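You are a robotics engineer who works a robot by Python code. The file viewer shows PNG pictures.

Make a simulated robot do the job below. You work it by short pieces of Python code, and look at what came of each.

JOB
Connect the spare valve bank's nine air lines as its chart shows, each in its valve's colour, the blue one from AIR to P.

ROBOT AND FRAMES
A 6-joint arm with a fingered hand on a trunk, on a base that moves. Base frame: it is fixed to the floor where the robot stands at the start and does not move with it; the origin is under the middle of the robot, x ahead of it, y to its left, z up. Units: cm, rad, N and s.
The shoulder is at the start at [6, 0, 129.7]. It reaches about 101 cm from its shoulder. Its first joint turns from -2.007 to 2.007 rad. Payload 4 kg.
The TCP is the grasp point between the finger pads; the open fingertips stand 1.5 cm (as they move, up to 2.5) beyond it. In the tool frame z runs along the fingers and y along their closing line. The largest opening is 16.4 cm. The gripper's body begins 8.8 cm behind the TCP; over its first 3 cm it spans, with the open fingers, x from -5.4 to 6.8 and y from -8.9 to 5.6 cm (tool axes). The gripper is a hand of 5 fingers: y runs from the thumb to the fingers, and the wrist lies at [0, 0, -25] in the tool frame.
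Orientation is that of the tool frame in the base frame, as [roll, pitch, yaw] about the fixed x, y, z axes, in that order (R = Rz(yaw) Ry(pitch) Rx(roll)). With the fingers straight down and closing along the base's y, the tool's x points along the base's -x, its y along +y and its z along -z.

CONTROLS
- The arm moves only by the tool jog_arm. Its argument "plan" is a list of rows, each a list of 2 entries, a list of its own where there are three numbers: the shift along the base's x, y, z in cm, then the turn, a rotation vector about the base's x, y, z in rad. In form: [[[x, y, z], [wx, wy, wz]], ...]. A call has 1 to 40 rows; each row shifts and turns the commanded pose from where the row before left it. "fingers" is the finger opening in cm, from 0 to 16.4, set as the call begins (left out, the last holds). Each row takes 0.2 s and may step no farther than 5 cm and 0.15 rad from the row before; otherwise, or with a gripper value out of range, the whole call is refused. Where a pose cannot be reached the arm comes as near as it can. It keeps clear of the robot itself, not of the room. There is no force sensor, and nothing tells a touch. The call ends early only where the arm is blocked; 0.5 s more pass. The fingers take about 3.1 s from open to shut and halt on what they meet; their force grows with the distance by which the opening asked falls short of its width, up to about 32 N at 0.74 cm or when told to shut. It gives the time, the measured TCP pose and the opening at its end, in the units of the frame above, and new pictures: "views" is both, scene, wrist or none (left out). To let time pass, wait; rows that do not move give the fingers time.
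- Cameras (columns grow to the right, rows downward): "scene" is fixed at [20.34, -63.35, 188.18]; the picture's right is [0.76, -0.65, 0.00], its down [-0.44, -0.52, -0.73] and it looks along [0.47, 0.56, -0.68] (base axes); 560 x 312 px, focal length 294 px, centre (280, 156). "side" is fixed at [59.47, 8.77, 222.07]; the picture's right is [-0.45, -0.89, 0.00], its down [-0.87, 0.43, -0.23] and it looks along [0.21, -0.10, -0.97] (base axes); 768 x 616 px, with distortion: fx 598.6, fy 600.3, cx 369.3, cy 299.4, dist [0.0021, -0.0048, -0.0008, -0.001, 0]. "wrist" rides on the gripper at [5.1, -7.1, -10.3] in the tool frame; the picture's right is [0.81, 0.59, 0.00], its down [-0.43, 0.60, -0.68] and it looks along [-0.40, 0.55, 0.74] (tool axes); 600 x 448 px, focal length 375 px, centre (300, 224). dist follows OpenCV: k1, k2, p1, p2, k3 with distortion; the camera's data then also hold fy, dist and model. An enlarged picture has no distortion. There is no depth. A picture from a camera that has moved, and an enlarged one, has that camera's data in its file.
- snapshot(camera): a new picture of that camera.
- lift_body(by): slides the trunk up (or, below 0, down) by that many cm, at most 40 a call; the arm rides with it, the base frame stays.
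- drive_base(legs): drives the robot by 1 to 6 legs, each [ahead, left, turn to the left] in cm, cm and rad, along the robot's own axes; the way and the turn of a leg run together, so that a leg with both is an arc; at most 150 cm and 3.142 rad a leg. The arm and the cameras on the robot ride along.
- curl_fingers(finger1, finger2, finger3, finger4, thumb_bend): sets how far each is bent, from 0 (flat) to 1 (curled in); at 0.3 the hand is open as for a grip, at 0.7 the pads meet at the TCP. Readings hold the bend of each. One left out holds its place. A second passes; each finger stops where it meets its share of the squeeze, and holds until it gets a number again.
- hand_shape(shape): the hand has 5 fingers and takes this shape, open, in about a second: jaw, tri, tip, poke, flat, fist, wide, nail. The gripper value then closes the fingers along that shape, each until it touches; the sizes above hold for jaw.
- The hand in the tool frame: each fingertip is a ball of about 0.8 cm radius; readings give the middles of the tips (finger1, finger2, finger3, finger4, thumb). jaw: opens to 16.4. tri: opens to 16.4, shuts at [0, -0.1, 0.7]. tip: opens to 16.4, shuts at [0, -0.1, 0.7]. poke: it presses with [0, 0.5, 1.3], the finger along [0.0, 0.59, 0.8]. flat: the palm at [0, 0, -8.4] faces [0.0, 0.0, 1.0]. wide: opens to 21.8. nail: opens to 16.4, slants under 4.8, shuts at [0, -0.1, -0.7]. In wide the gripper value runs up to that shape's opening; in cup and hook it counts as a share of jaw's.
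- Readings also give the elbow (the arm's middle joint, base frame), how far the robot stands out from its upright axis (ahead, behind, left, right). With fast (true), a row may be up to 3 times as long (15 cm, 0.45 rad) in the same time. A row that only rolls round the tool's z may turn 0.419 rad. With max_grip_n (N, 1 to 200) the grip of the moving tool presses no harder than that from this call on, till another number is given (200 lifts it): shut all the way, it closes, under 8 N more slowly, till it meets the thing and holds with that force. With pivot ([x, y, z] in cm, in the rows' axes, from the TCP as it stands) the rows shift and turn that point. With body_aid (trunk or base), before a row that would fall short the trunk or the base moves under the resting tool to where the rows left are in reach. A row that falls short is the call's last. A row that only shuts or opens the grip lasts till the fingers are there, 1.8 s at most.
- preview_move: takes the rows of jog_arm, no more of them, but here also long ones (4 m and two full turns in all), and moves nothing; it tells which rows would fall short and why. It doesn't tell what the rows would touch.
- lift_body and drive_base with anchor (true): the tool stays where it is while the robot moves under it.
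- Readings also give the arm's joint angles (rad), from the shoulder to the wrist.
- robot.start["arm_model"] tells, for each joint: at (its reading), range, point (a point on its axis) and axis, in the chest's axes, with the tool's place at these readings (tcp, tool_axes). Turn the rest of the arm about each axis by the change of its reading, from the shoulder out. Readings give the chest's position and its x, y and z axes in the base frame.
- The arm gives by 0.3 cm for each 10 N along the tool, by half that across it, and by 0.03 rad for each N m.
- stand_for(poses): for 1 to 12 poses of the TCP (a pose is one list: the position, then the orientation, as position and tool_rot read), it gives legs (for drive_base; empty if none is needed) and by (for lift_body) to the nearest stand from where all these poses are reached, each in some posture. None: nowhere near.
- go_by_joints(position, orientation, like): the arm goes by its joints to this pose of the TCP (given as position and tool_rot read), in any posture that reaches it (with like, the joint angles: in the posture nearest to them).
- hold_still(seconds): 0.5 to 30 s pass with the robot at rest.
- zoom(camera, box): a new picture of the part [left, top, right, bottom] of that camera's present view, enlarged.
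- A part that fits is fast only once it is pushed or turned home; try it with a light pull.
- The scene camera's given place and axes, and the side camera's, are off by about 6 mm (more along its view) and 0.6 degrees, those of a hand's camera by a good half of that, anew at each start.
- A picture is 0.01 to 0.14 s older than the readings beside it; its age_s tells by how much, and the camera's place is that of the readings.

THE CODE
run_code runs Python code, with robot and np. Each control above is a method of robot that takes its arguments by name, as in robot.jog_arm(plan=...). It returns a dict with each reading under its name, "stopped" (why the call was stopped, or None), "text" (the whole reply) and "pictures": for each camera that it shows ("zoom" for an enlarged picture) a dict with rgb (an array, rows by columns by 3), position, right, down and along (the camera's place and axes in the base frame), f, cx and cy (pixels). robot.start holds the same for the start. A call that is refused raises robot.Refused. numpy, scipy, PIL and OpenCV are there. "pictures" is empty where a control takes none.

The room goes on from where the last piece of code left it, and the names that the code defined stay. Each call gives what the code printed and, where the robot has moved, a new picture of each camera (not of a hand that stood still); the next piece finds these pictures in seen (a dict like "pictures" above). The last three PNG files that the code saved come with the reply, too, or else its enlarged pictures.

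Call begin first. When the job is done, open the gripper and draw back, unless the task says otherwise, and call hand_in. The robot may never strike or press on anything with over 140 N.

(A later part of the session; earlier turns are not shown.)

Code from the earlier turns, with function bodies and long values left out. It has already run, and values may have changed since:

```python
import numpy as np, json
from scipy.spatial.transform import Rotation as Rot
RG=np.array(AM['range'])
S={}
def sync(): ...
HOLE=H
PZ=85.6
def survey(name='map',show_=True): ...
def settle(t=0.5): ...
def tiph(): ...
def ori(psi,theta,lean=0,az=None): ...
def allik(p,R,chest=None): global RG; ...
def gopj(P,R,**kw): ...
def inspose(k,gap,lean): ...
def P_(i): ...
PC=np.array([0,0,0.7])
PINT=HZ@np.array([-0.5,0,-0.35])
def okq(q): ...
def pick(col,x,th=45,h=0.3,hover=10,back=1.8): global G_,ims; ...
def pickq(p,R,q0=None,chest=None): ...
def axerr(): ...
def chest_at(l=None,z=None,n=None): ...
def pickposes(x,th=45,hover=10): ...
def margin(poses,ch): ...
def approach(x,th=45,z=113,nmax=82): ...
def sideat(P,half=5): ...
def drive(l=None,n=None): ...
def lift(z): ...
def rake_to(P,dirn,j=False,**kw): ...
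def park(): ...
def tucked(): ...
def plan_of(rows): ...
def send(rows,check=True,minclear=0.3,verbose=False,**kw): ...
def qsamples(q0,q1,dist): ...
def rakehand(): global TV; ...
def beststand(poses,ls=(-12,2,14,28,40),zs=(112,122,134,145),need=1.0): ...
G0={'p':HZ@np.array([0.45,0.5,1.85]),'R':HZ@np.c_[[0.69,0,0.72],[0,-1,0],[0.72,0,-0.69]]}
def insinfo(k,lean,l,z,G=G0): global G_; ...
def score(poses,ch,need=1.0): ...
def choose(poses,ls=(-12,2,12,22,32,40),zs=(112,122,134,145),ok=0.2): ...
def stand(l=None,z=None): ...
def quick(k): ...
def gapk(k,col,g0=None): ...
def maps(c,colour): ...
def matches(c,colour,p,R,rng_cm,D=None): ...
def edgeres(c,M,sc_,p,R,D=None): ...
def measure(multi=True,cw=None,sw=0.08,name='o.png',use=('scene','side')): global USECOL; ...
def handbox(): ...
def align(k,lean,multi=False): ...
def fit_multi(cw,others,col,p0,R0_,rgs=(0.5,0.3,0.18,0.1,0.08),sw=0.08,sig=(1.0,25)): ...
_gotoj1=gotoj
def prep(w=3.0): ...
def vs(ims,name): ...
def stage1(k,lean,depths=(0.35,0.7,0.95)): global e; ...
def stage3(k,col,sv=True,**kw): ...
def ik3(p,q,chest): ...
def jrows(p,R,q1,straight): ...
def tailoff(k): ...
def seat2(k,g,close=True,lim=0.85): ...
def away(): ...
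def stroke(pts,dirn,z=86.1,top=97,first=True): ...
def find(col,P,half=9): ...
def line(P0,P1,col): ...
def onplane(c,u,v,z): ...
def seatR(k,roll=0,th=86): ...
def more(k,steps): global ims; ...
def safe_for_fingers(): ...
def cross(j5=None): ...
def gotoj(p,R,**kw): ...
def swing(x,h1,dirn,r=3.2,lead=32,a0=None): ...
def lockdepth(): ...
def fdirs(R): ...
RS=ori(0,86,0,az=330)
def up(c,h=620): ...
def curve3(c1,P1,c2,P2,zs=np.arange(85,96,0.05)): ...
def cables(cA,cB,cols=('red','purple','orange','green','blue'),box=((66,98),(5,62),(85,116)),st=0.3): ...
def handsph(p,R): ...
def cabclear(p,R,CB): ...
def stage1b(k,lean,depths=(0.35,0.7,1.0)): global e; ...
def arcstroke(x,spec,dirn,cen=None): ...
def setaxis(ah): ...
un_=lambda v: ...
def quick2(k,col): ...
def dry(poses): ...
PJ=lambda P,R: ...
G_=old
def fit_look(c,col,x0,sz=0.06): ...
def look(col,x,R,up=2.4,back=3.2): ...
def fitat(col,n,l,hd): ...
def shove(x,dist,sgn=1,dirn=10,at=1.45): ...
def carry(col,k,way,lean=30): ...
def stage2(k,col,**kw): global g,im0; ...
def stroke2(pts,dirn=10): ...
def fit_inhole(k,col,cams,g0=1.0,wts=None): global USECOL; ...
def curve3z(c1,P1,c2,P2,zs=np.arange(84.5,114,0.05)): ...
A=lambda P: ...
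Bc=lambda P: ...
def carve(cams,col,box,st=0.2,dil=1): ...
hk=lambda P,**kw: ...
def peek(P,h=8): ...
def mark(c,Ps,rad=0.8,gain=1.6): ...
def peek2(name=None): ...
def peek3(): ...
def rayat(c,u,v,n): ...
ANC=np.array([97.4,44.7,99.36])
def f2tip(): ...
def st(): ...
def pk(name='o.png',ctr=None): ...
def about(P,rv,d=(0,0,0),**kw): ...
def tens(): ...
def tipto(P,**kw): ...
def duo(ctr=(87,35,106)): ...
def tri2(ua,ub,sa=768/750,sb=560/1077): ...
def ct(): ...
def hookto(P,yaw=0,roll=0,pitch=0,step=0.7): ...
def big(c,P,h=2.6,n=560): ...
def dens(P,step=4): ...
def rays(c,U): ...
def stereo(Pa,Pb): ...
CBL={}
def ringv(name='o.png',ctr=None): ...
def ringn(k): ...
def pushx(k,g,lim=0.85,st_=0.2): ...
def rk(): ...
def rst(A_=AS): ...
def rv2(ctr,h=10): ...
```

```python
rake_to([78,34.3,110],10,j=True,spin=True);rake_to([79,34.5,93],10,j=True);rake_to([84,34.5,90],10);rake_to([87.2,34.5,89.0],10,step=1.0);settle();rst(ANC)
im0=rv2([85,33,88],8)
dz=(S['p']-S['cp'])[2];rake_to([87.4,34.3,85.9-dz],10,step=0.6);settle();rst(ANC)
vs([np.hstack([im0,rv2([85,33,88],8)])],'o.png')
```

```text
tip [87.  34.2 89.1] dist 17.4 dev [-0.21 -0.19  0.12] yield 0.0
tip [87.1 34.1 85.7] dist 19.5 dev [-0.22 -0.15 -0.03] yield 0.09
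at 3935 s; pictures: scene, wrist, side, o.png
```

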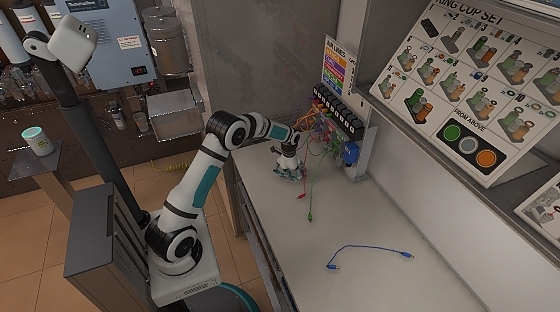

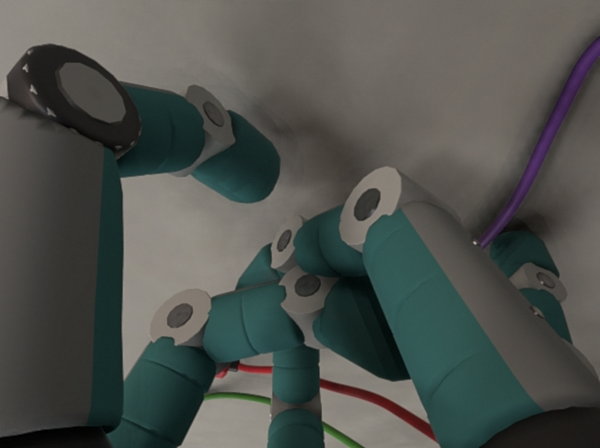

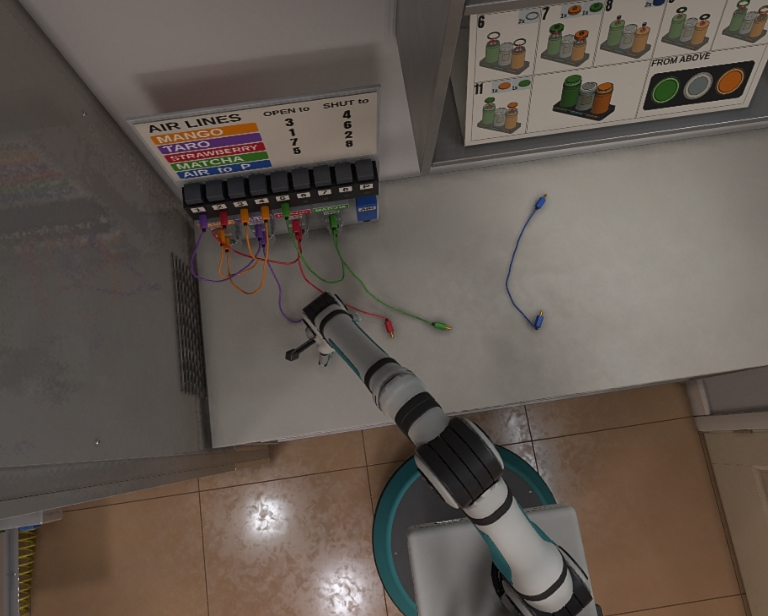

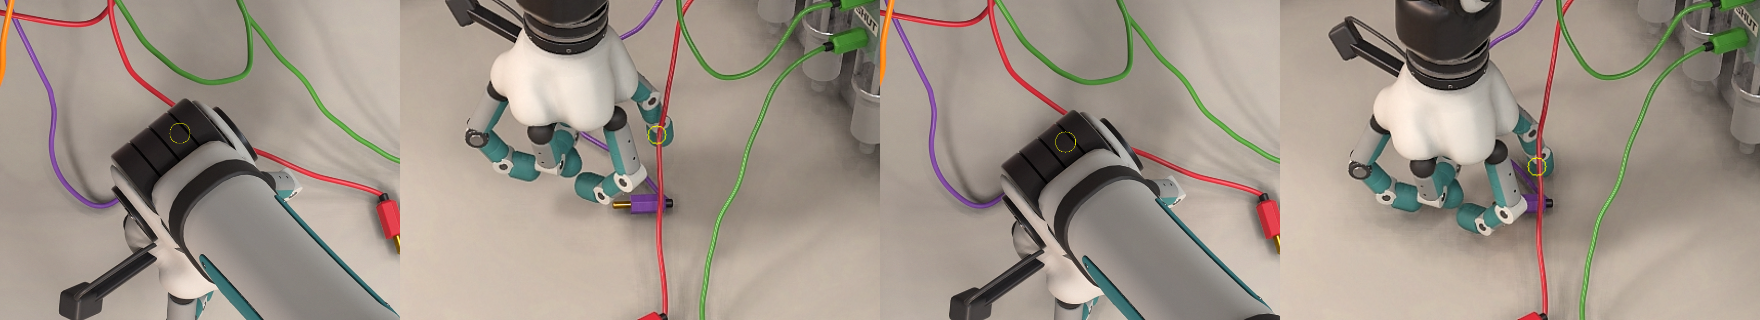

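```python
zc=85.9-dz+0.08
for P in [(84,33.8),(81,33.3),(78.5,33.2),(76.5,33.6),(75.6,35.5)]:
    rake_to([*P,zc],10,step=0.8)
    if rst(ANC)>0.45: break
vs([rv2([80,33,87],8)],'o.png')
```

```text
tip [83.7 33.6 85.9] dist 21.6 dev [-0.39 -0.21  0.08] yield 0.13
tip [80.8 33.2 85.9] dist 23.7 dev [-0.27 -0.19  0.07] yield 0.13
tip [78.2 33.  85.9] dist 25.7 dev [-0.4  -0.29  0.04] yield 0.13
tip [76.4 33.5 86.2] dist 26.8 dev [-0.18 -0.15  0.3 ] yield 0.13
tip [75.4 35.3 86. ] dist 26.9 dev [-0.29 -0.2   0.17] yield 0.13
at 3941 s; pictures: scene, wrist, side, o.png
```

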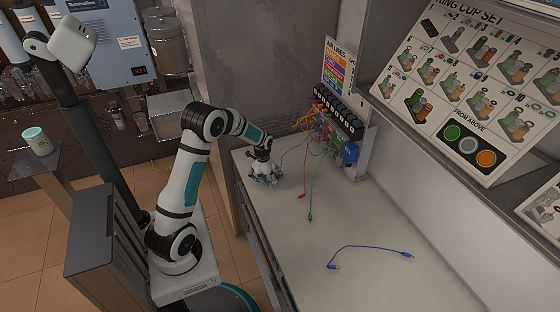

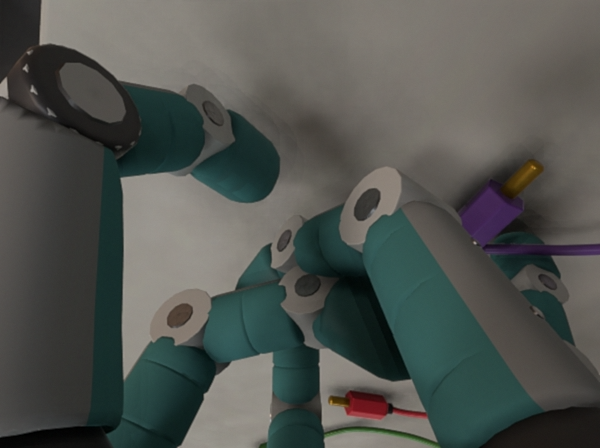

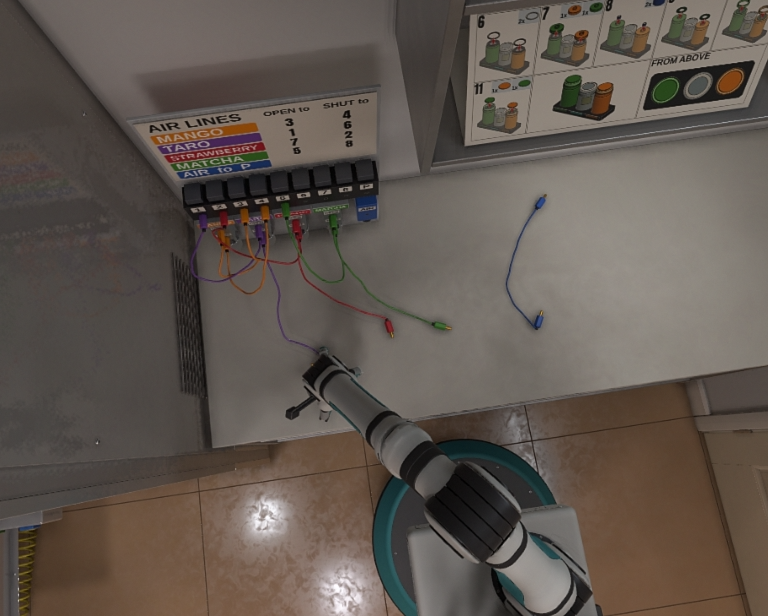

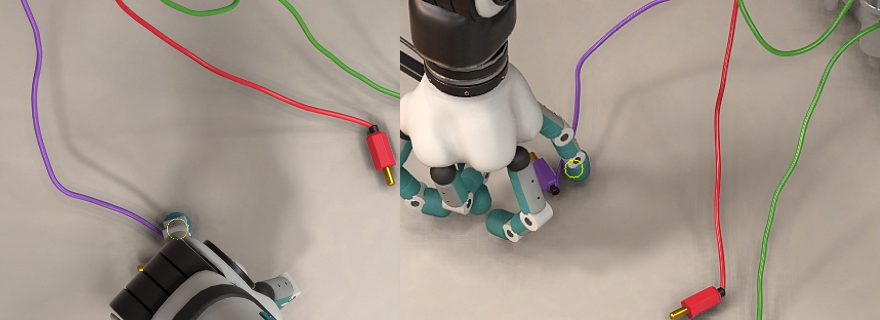

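```python
rake_to([76.5,34.5,86.2],10,step=0.6);rake_to([77,34,92],10,step=1.0);rake_to([76,25,104],10);rake_to([72,-5,110],10,j=True)
out=survey()
```

```text
0 blue [104.81 -21.87] -42.8 (139, 0.006)
1 green [77.12  6.87] -112.7 (160, 0.013)
2 purple [72.99 36.82] 171.9 (158, 0.008)
3 red [77.82 19.52] -170.8 (159, 0.012)
at 3948 s; pictures: scene, wrist, side, map.png
```

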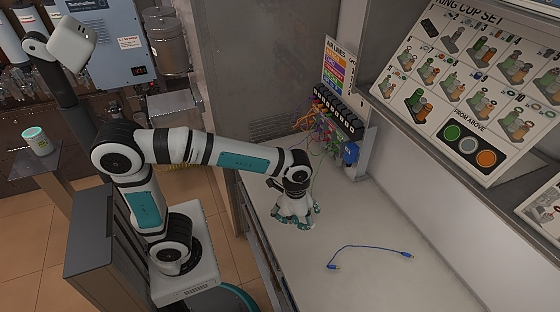

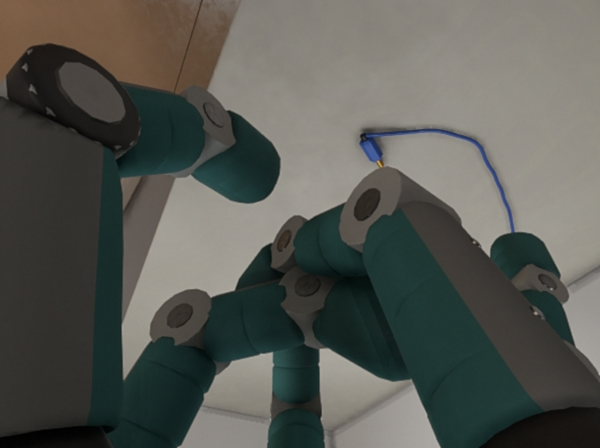

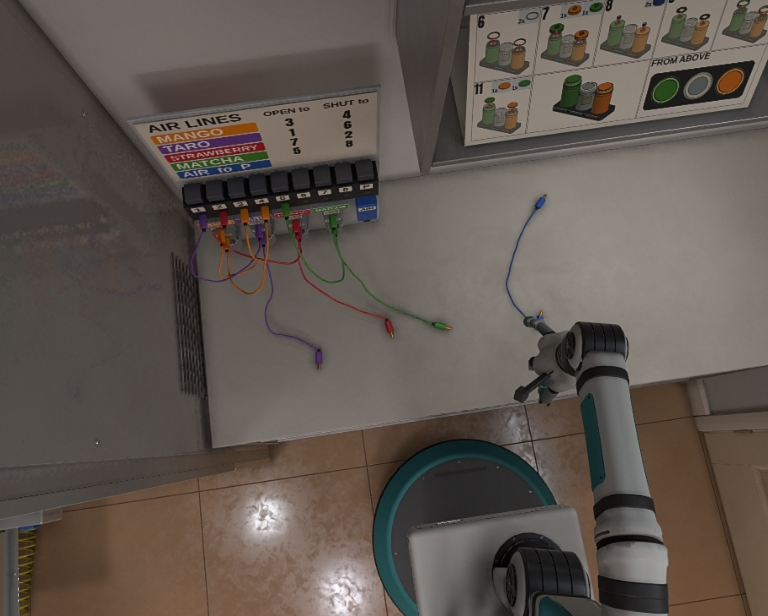

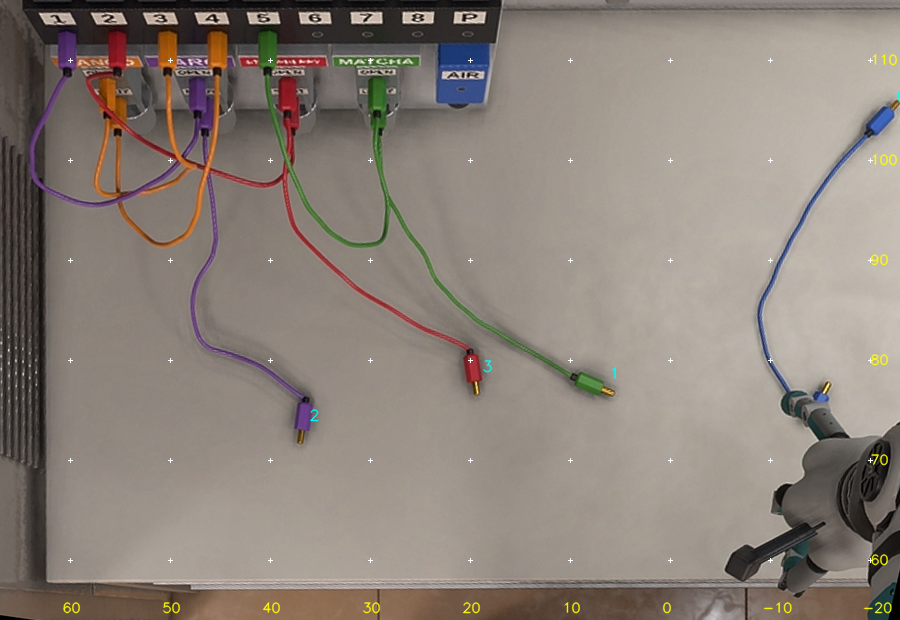

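```python
x=P_(2);shove(x,6.5,sgn=-1,at=1.5);rake_to([72,5,110],10,j=True)
x=find('purple',np.array([75,30]));vs([up(sideat(np.array([78,30,PZ]),12),500)],'o.png')
```

```text
[74.8 38.6] [73.8 31.8]
[(array([  75.2,   31.6, -136. ]), (158, 0.01))]
at 3965 s; pictures: scene, wrist, side, o.png
```

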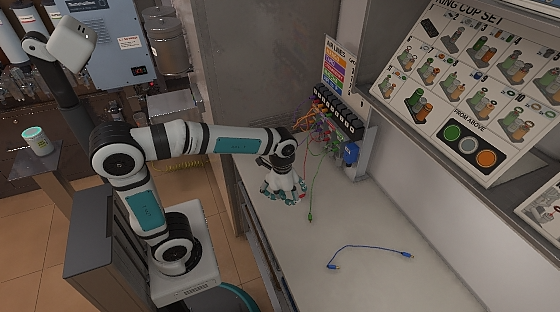

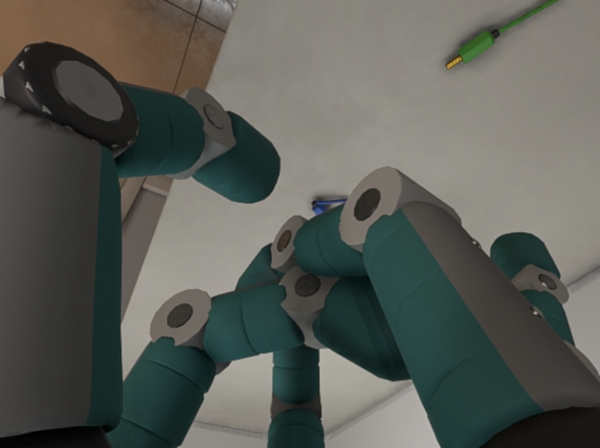

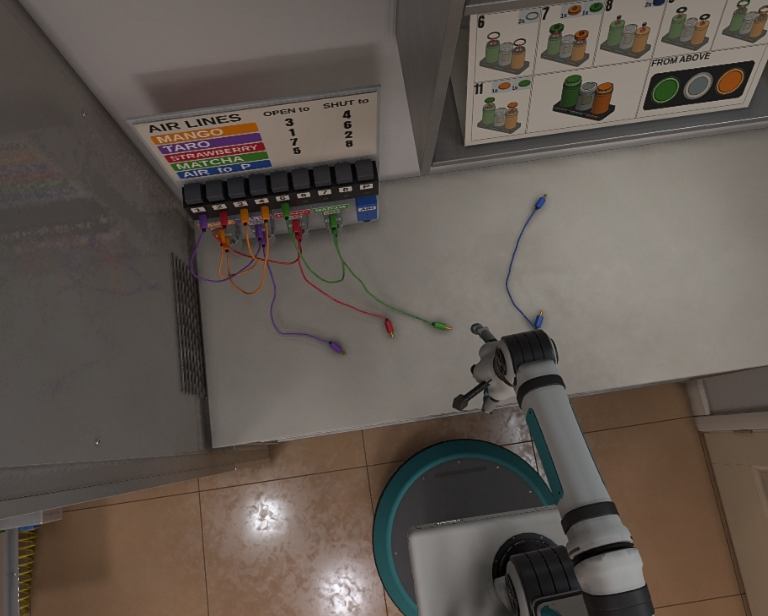

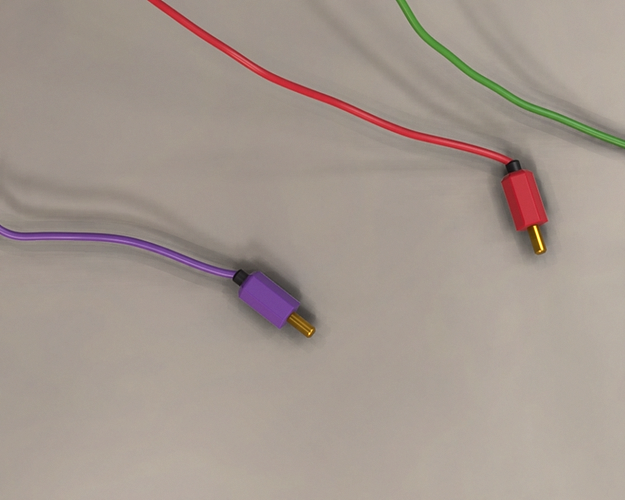

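```python
arcstroke(x,[(-170,3.6),(-113,3.6)],10);rake_to([72,5,110],10,j=True)
x=find('purple',np.array([77,30]));vs([up(sideat(np.array([78,30,PZ]),12),500)],'o.png');print(score(pickposes(x),chest_at(32,122)))
```

```text
[74.  33.3] [76.1 30.6]
[(array([  77.3,   31.1, -111.4]), (160, 0.01))]
0.13737406386918982
at 3981 s; pictures: scene, wrist, side, o.png
```

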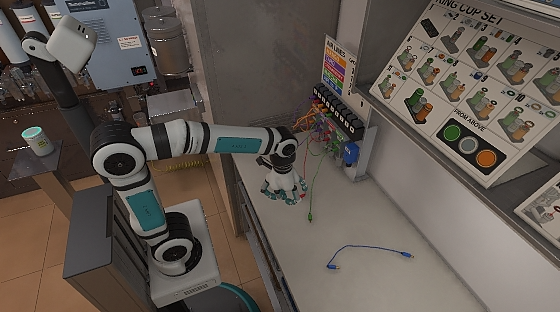

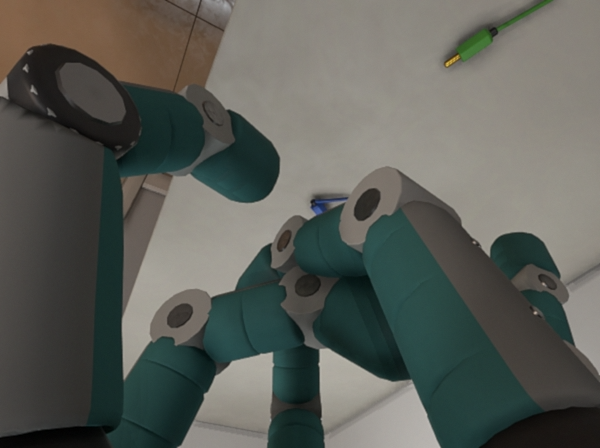

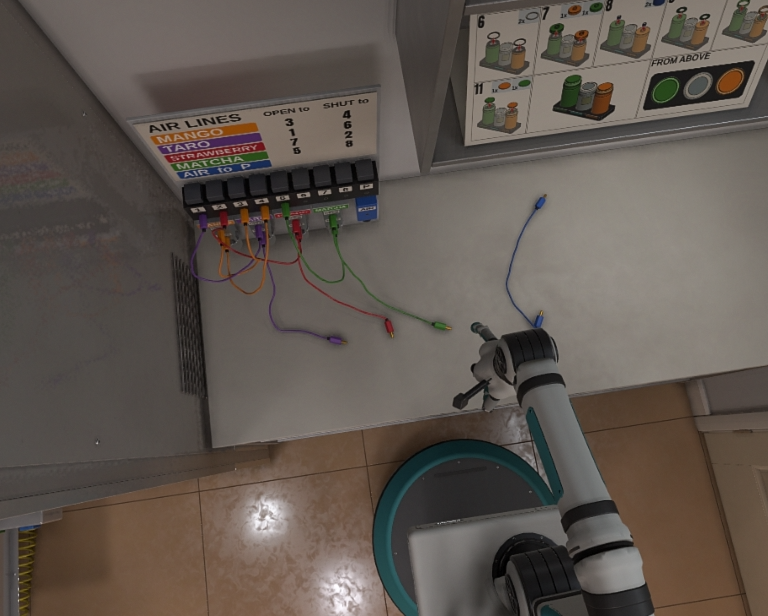

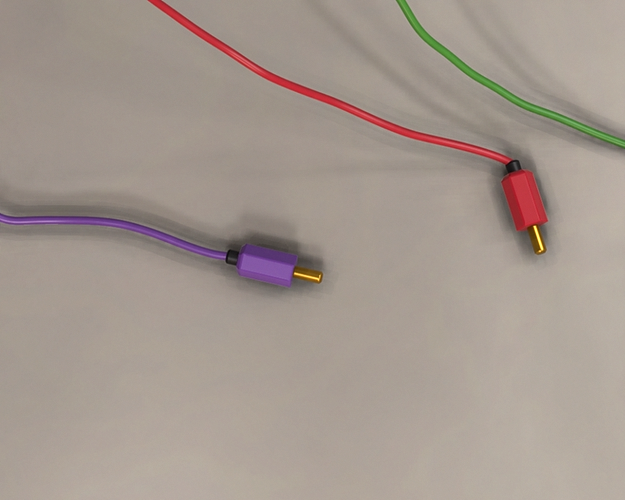

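```python
arcstroke(x,[(-145,3.6),(-103,3.6)],10);rake_to([72,5,110],10,j=True)
x=find('purple',np.array([77,30]));vs([up(sideat(np.array([78,30,PZ]),12),500)],'o.png');print(score(pickposes(x),chest_at(32,122)),margin(pickposes(x,hover=8),chest_at(32,122)))
```

```text
[75.5 32.1] [77.7 30.7]
[(array([  78.8,   31.2, -104.6]), (160, 0.011))]
0.19274187506531693 (np.float64(0.21252541397837188), array([-0.348,  0.912,  0.   ,  1.557,  2.385, -1.201,  0.733]), (np.float64(2.521629868972383), 'wrist', 'wall'))
at 3996 s; pictures: scene, wrist, side, o.png
```

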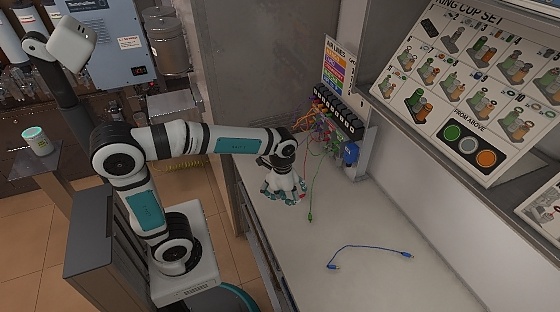

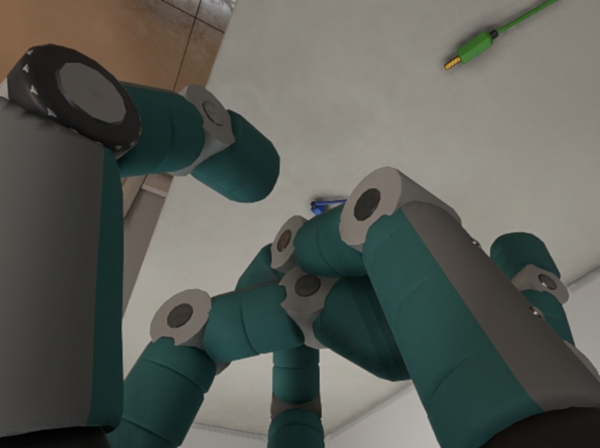

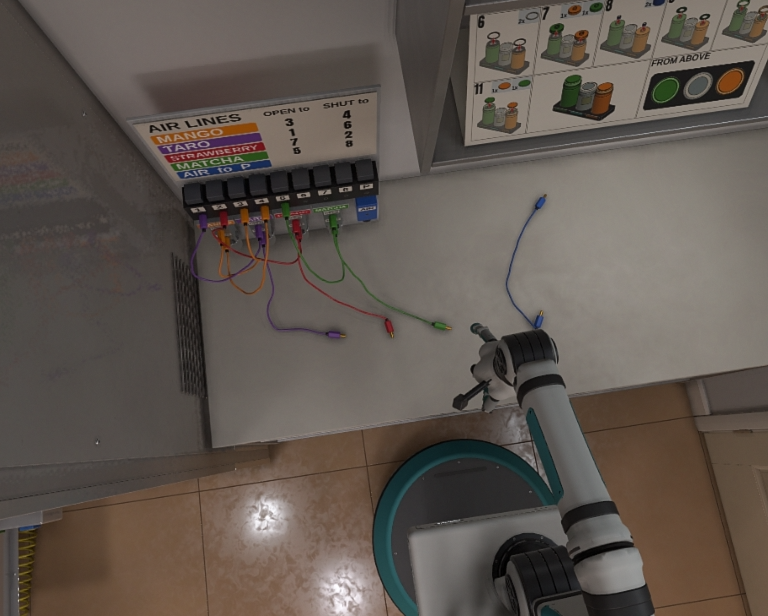

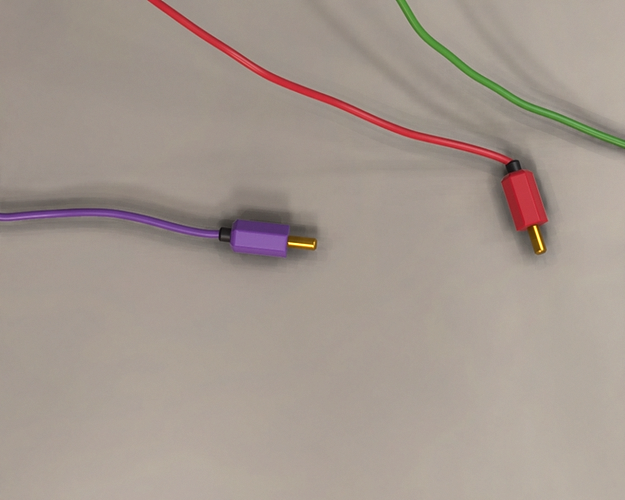

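```python
CB={k:CBL[k] for k in ('O4','G5')}
CB['red']=np.array([[90,36.5,99],[88,34,94.5],[86,31,91],[84.5,27.5,88.5],[83,24,86.5]])
for xx in (x,x+[-2,0,0,10,0,0][:len(x)],x+[-1.5,-1,0,10,0,0][:len(x)]):
    print(xx[[0,1,3]].round(1),[cabclear(p,R,CB) for p,R in pickposes(xx,hover=8)],margin(pickposes(xx,hover=8),chest_at(32,122))[::2])
```

```text
[  78.8   31.2 -104.6] [{'O4': (1.2, 'wrist'), 'G5': (3.7, 'cam'), 'red': (1.6, 'cam')}, {'O4': (1.9, 'neck'), 'G5': (3.6, 'cam'), 'red': (3.7, 'thumb')}] (np.float64(0.21252541397837188), (np.float64(2.521629868972383), 'wrist', 'wall'))
[ 76.8  31.2 -94.6] [{'O4': (6.2, 'wrist'), 'G5': (6.0, 'cam'), 'red': (4.1, 'cam')}, {'O4': (3.7, 'cam'), 'G5': (5.7, 'cam'), 'red': (6.5, 'cam')}] (np.float64(0.3433027836013449), (np.float64(2.3922276099196154), 'wrist', 'wall'))
[ 77.3  30.2 -94.6] [{'O4': (5.5, 'wrist'), 'G5': (5.0, 'cam'), 'red': (3.1, 'cam')}, {'O4': (4.2, 'stalk'), 'G5': (4.6, 'cam'), 'red': (5.4, 'thumb')}] (np.float64(0.3507631186780167), (np.float64(3.059471703463527), 'palm', 'table'))
at 3996 s; pictures: none, as the robot has not moved
```

```python
gopj([68,-5,110],ori(-60,20),spin=True)
stand(32,122);prep(3.0);settle();sync();print(S['chest'][0],S['q'])
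approach(x,z=104,nmax=74);print(S['q'])
pick('purple',x,h=0.42,side=0,hover=8,back=1.75)
```

```text
chest [ 20.43   1.39 121.76] None
chest [ 20.37  30.92 121.92] 0.3 None
f1[-1.3, 0.95, -1.8] f2[1.89, 1.35, -0.86] f3[-0.67, 2.18, -0.73] f4[2.13, 0.13, -4.92] th[-0.76, -2.13, -0.72] [0.86, 0.68, 0.68, 1.0, 0.58]
tucked late f1[-1.22, 1.07, -2.85] f2[1.89, 1.35, -0.86] f3[-0.67, 2.18, -0.73] f4[2.17, 0.01, -5.34] th[-0.76, -2.13, -0.72]
[ 20.377  30.911 121.92 ] [-0.003 -0.133  0.     2.154 -0.363  0.97   2.498]
joint path, off the line by 27.8 max n 95 min z 104
Traceback (most recent call last):
  File "code100", line 4, in approach
    gopj(P,R,spin=True)
    ~~~~^^^^^^^^^^^^^^^
  File "code47", line 16, in gopj
    def gopj(P,R,**kw): return gotoj(np.array(P,float)-R@PINT,R,**kw)
                               ~~~~~^^^^^^^^^^^^^^^^^^^^^^^^^^^^^^^^^
  File "code178", line 18, in gotoj
    try: return _gotoj2(p,R,**kw)
                ~~~~~~~^^^^^^^^^^
  File "code140", line 10, in gotoj
    gotoj(pm,Rm,depth+1,**kw);return gotoj(p,R,depth+1,**kw)
    ~~~~~^^^^^^^^^^^^^^^^^^^^
TypeError: gotoj() takes 2 positional arguments but 3 were given
at 4027 s; pictures: scene, wrist, side
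```

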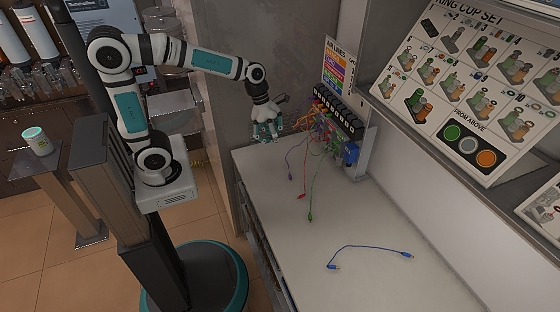

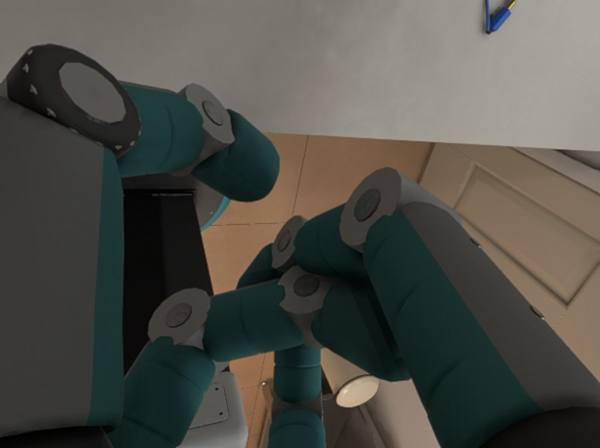

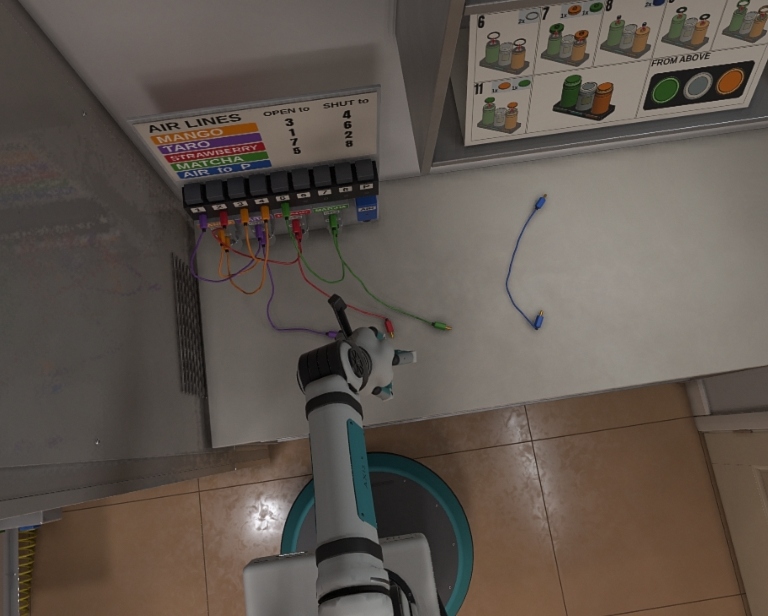

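```python
print(RG.round(2));R=ori(x[3]+4,45,5);print(allik(np.array([74,35,104])-R@PINT,R,S['chest']))
```

```text
[[-1.95  1.95]
 [-0.31  2.71]
 [ 0.    0.  ]
 [ 0.03  2.57]
 [-2.86  2.86]
 [-1.41  1.41]
 [-3.    3.  ]]
(array([-0.399,  0.605,  0.   ,  1.789, -0.706,  1.282, -2.432]), array([-0.399,  0.605,  0.   ,  1.789,  2.436, -1.282,  0.709]), np.float64(2.8650641124092988e-06))
at 4027 s; pictures: none, as the robot has not moved
```

```python
def both(P,o):
    R=ori(*o);q1,q2,e=allik(np.array(P,float)-R@PINT,R,S['chest']);print(P,o,q1[4:].round(2),q2[4:].round(2),okq(q1),okq(q2))
for P,o in [([68,28,118],(-25,20,5)),([70,30,114],(-10,45,5)),([70,30,114],(0,60,5)),([70,30,114],(-25,60,5)),([72,30,110],(-50,50,5)),([74,35,104],(-100,45,5)),([79,33,86],(-100,45,5)),([78,29,96],(-85,45,5)),([81,30,104],(-52,45,5)),([86,29,112],(-24,45,8))]: both(P,o)
G_keep=G_;G_=G0
for g_ in (7,-1):
    p,R=inspose('6',g_,30);q1,q2,e=allik(p,R,S['chest']);print(q1[4:].round(2),q2[4:].round(2))
G_=G_keep
p=HOLE['6']+[-2,0,0]-RS@PC;q1,q2,e=allik(p,RS,S['chest']);print(q1[4:].round(2),q2[4:].round(2))
```

```text
[68, 28, 118] (-25, 20, 5) [-0.08  0.72  1.72] [ 3.06 -0.72 -1.42] True False
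[70, 30, 114] (-10, 45, 5) [-1.37  0.08  2.82] [ 1.77 -0.08 -0.32] False False
[70, 30, 114] (0, 60, 5) [ 2.82  0.4  -1.55] [-0.32 -0.4   1.59] False False
[70, 30, 114] (-25, 60, 5) [-2.02  0.64 -2.44] [ 1.12 -0.64  0.7 ] False False
[72, 30, 110] (-50, 50, 5) [-1.39  0.8  -2.63] [ 1.75 -0.8   0.52] True True
[74, 35, 104] (-100, 45, 5) [-0.71  1.28 -2.44] [ 2.43 -1.28  0.71] True True
[79, 33, 86] (-100, 45, 5) [-0.8   1.11 -2.33] [ 2.34 -1.11  0.81] True True
[78, 29, 96] (-85, 45, 5) [-1.    0.99 -2.44] [ 2.14 -0.99  0.7 ] True True
[81, 30, 104] (-52, 45, 5) [-1.36  0.7  -2.68] [ 1.78 -0.7   0.46] True True
[86, 29, 112] (-24, 45, 8) [-1.49  0.24 -3.1 ] [ 1.65 -0.24  0.04] False True
[ 1.63  0.46 -0.09] [-1.51 -0.46  3.06]
[1.44 0.45 0.14] [-1.7  -0.45 -3.  ]
[-3.08  1.   -1.08] [ 0.06 -1.    2.06]
at 4027 s; pictures: none, as the robot has not moved
```

```python
def gotoj2(p,R,depth=0,**kw):
    try: return _gotoj1(p,R,**kw)
    except AssertionError as ex:
        if depth>=3 or not any(w in str(ex) for w in('strays','tips too near')): raise
    p=np.array(p,float);Rm=Rot.from_rotvec(Rot.from_matrix(R@S['cR'].T).as_rotvec()/2).as_matrix()@S['cR'];pm=(p+S['cp'])/2
    q=pickq(pm,Rm)
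    if q is not None and abs(q[5])<0.12:
        ax=np.cross([0,0,1.],Rm[:,2]);ax/=np.linalg.norm(ax);Rm=Rot.from_rotvec(ax*0.25).as_matrix()@Rm
    gotoj2(pm,Rm,depth+1,**kw);return gotoj2(p,R,depth+1,**kw)
_gotoj2=gotoj2
gopj([79,22,118],ori(-40,25,5));print(S['q'])
cross(1.75);print(S['q'],S['p'])
gopj([75,28,110],ori(-60,45,5));print(S['q'])
approach(x,z=104,nmax=74);print(S['q'])
```

```text
[ 0.096  0.077  0.     1.997 -0.283  0.681  2.068]
crossed [ 1.724 -0.134  0.058]
[ 0.236 -0.066  0.     2.349  1.724 -0.134  0.058] [ 77.449  15.493 117.19 ]
[-0.278  0.195  0.     2.224  1.979 -0.824  0.361]
[-0.4    0.593  0.     1.799  2.436 -1.279  0.707]
at 4038 s; pictures: scene, wrist, side
```

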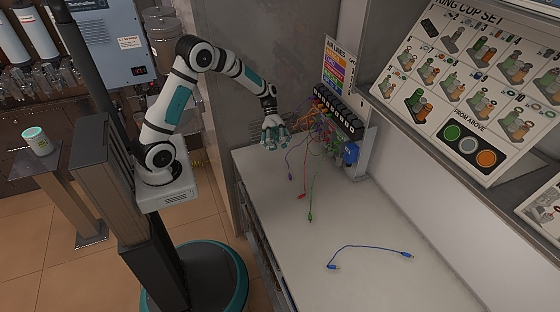

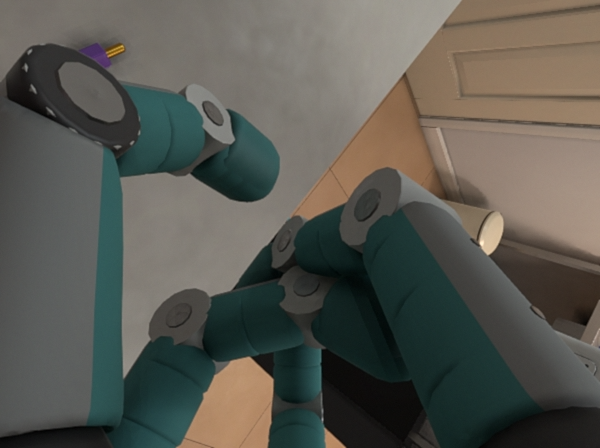

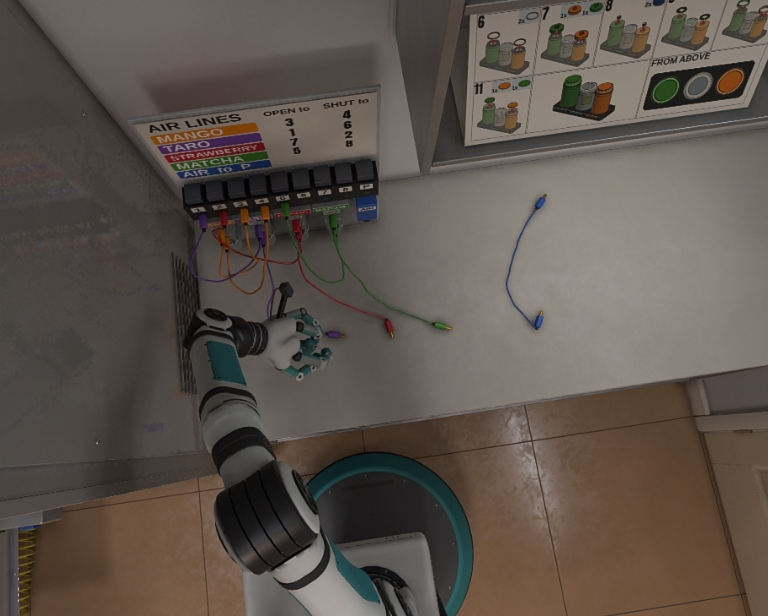

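```python
pick('purple',x,h=0.42,side=0,hover=8,back=1.8)
```

```text
look [  78.6    31.09   85.58 -103.07    2.13  -43.35] (119, 0.008)
down [0.05 0.04 0.1 ] f1[-1.25, 0.92, -2.88] f2[1.89, 1.35, -0.86] f3[-0.67, 2.18, -0.73] f4[2.17, 0.01, -5.34] th[-0.76, -2.13, -0.72]
closed f1[-1.25, 0.92, -2.88] f2[0.95, 0.79, -0.1] f3[-0.33, 1.92, 0.31] f4[2.17, 0.01, -5.34] th[-0.24, -0.7, 0.21]
lifted f1[-1.25, 0.92, -2.88] f2[0.88, 0.52, -0.11] f3[-0.54, 1.97, 0.4] f4[2.17, 0.01, -5.34] th[-0.12, -0.5, 0.0]
measure: face [78.1  31.03 89.66] axis [-0.175 -0.974 -0.144] | hand [0.28 0.68 1.85] [0.6  0.01 0.8 ] alpha 37 [86, 65, 82] [ 0.01  0.05 -0.08]
at 4053 s; pictures: scene, wrist, side, look.png, o.png
```

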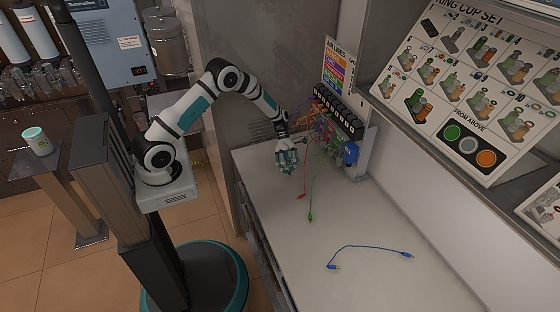

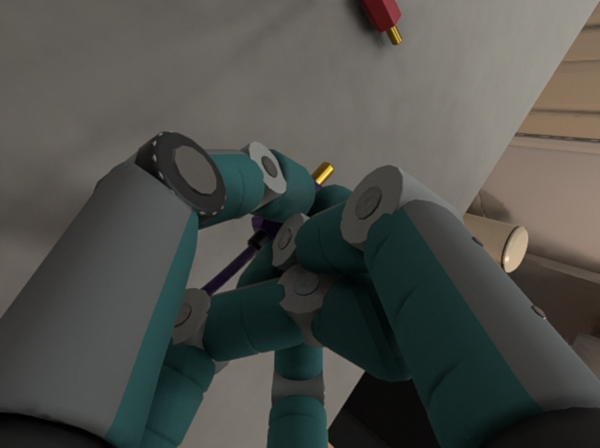

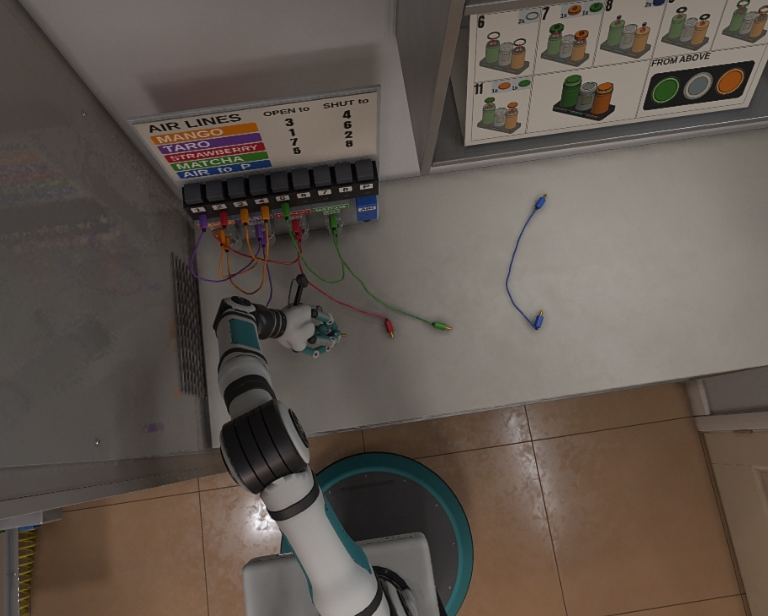

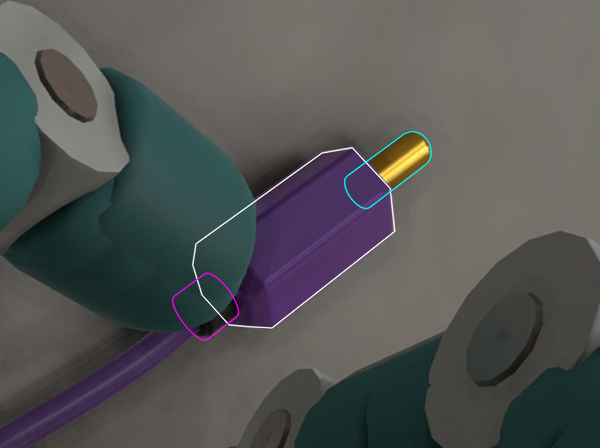

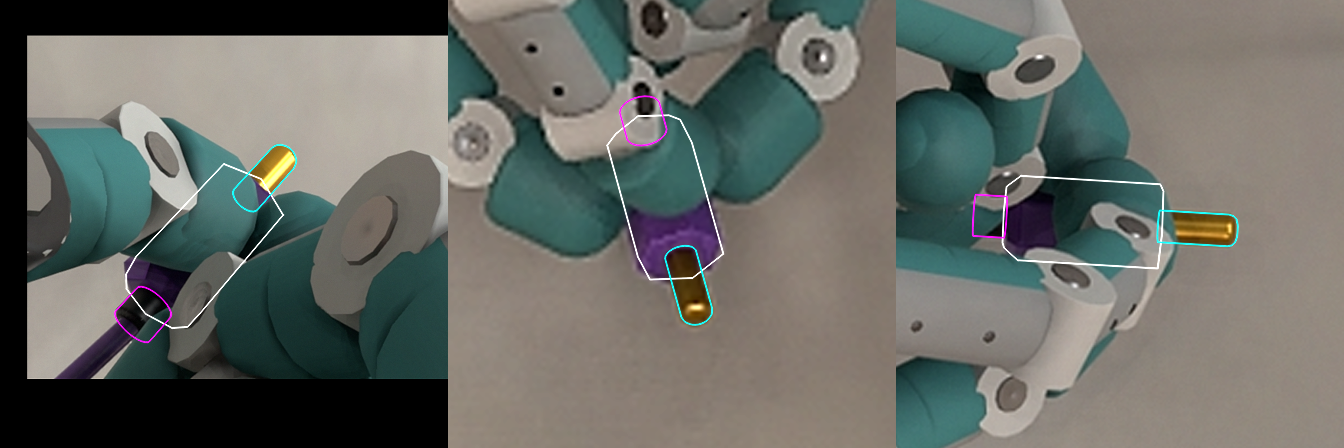

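```python
carry('purple','6',[([77,29,96],(-85,45,5)),([80,30,104],(-52,45,5)),([85,29,112],(-24,45,8))])
```

```text
[-0.3    0.696  0.     1.901  2.136 -0.983  0.71 ]
[-0.265  0.396  0.     2.143  1.772 -0.702  0.485]
[-0.059  0.201  0.     2.157  1.642 -0.239  0.054]
measure: face [ 86.8   27.62 110.85] axis [ 0.9   -0.414 -0.135] | hand [0.26 0.77 1.93] [0.61 0.03 0.79] alpha 38 [79, 60, 23] [-0.07  0.   -0.01]
dep 13.78259118428098
f1[-1.25, 0.92, -2.88] f2[0.87, 0.56, -0.08] f3[-0.54, 1.97, 0.4] f4[2.17, 0.01, -5.34] th[-0.12, -0.56, 0.05]
measure: face [ 92.36  32.52 113.91] axis [1.    0.002 0.011] | hand [0.28 0.77 1.91] [0.62 0.03 0.78] alpha 38 [86, 11, 64] [-0.1   0.06  0.01]
[ 0.136  0.29   0.     2.075  1.941  0.452 -0.431] f1[-1.25, 0.92, -2.88] f2[0.87, 0.56, -0.08] f3[-0.36, 1.97, 0.45] f4[2.17, 0.01, -5.34] th[-0.12, -0.56, 0.05]
at 4060 s; pictures: scene, wrist, side, o.png
```

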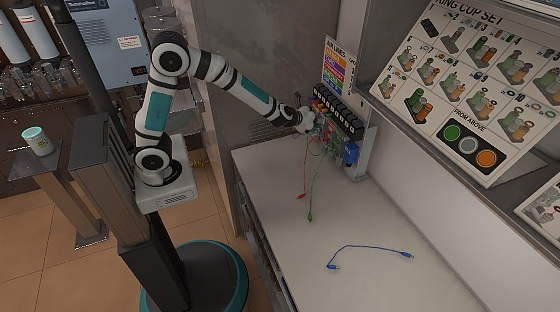

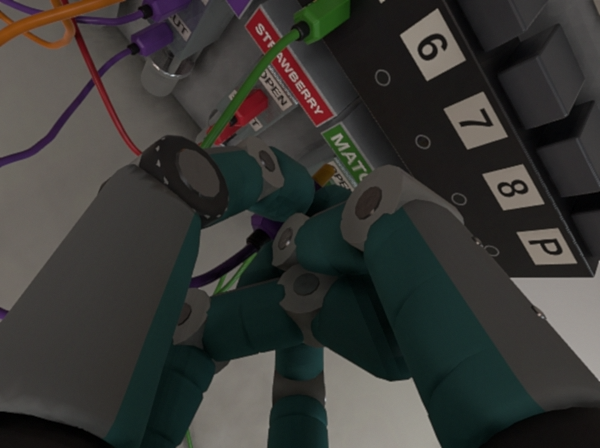

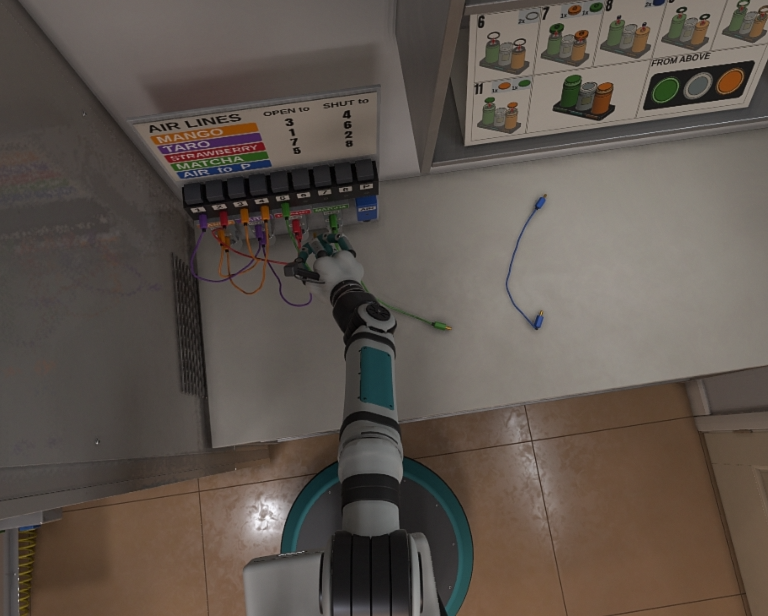

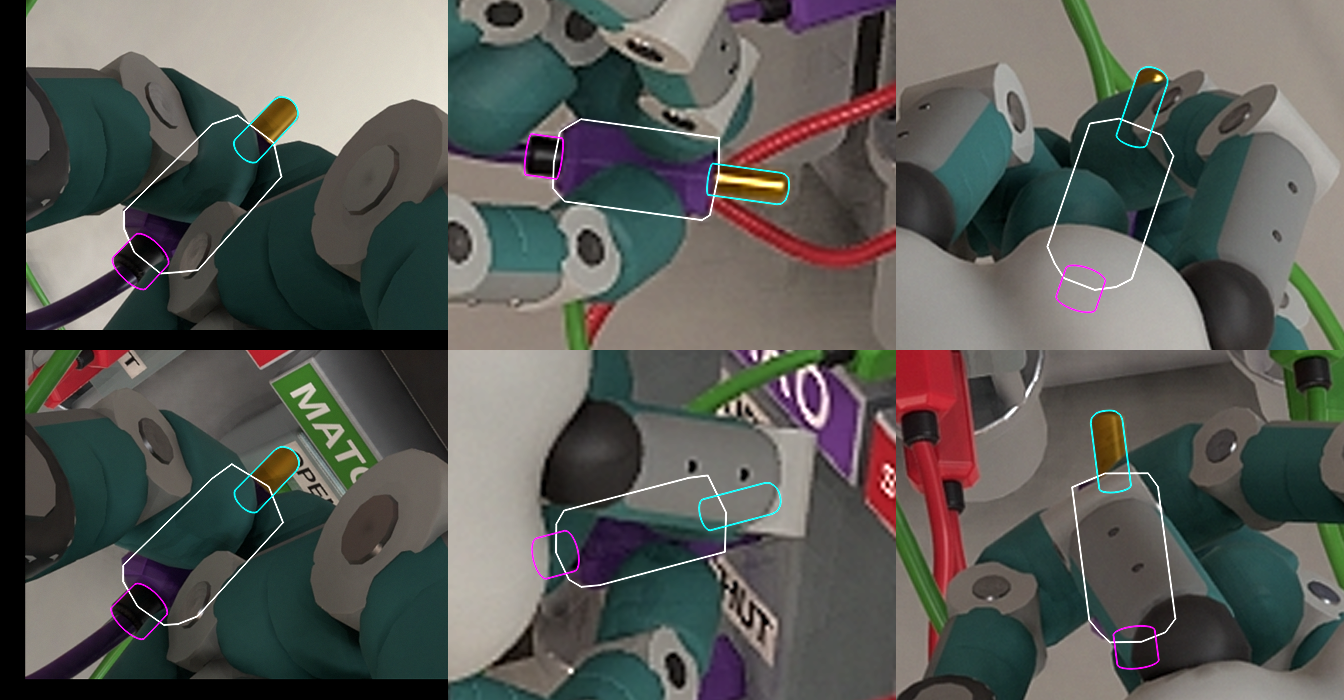

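```python
e=align('6',30);print(e.round(2),axerr().round(1),tiph())
```

```text
holes ['6'] [-0.02 -0.03 -0.01] 0.1
measure: face [ 95.32  33.55 112.79] axis [ 1.     0.006 -0.003] | hand [0.27 0.77 1.91] [0.62 0.03 0.79] alpha 38 [83, 9, 59] [-0.03  0.02  0.02]
  tip-hole [-4.06  0.03 -0.07]
holes ['6'] [0.02 0.   0.02] 0.1
measure: face [ 97.86  33.68 112.9 ] axis [0.999 0.04  0.003] | hand [0.25 0.73 1.92] [ 0.61 -0.    0.8 ] alpha 37 [80, 18, 49] [-0.03  0.08 -0.02]
  tip-hole [-1.51  0.2   0.05]
holes ['6'] [0.01 0.01 0.01] 0.0
measure: face [ 98.88  33.54 112.83] axis [ 0.998  0.066 -0.026] | hand [0.18 0.67 1.96] [ 0.57 -0.04  0.82] alpha 35 [63, 17, 48] [-0.06  0.03  0.  ]
  tip-hole [-0.5   0.1  -0.06]
axis err [ 0.  -1.5 -3.6] [ 0.094  0.443  0.     1.869  1.892  0.389 -0.323]
[-0.5   0.1  -0.06] [ 0.  -1.5 -3.6] f1[-1.25, 0.92, -2.88] f2[0.75, 0.45, 0.09] f3[-0.5, 2.08, 0.63] f4[2.17, 0.01, -5.34] th[-0.14, -0.51, 0.0]
at 4065 s; pictures: scene, wrist, side, o.png
```

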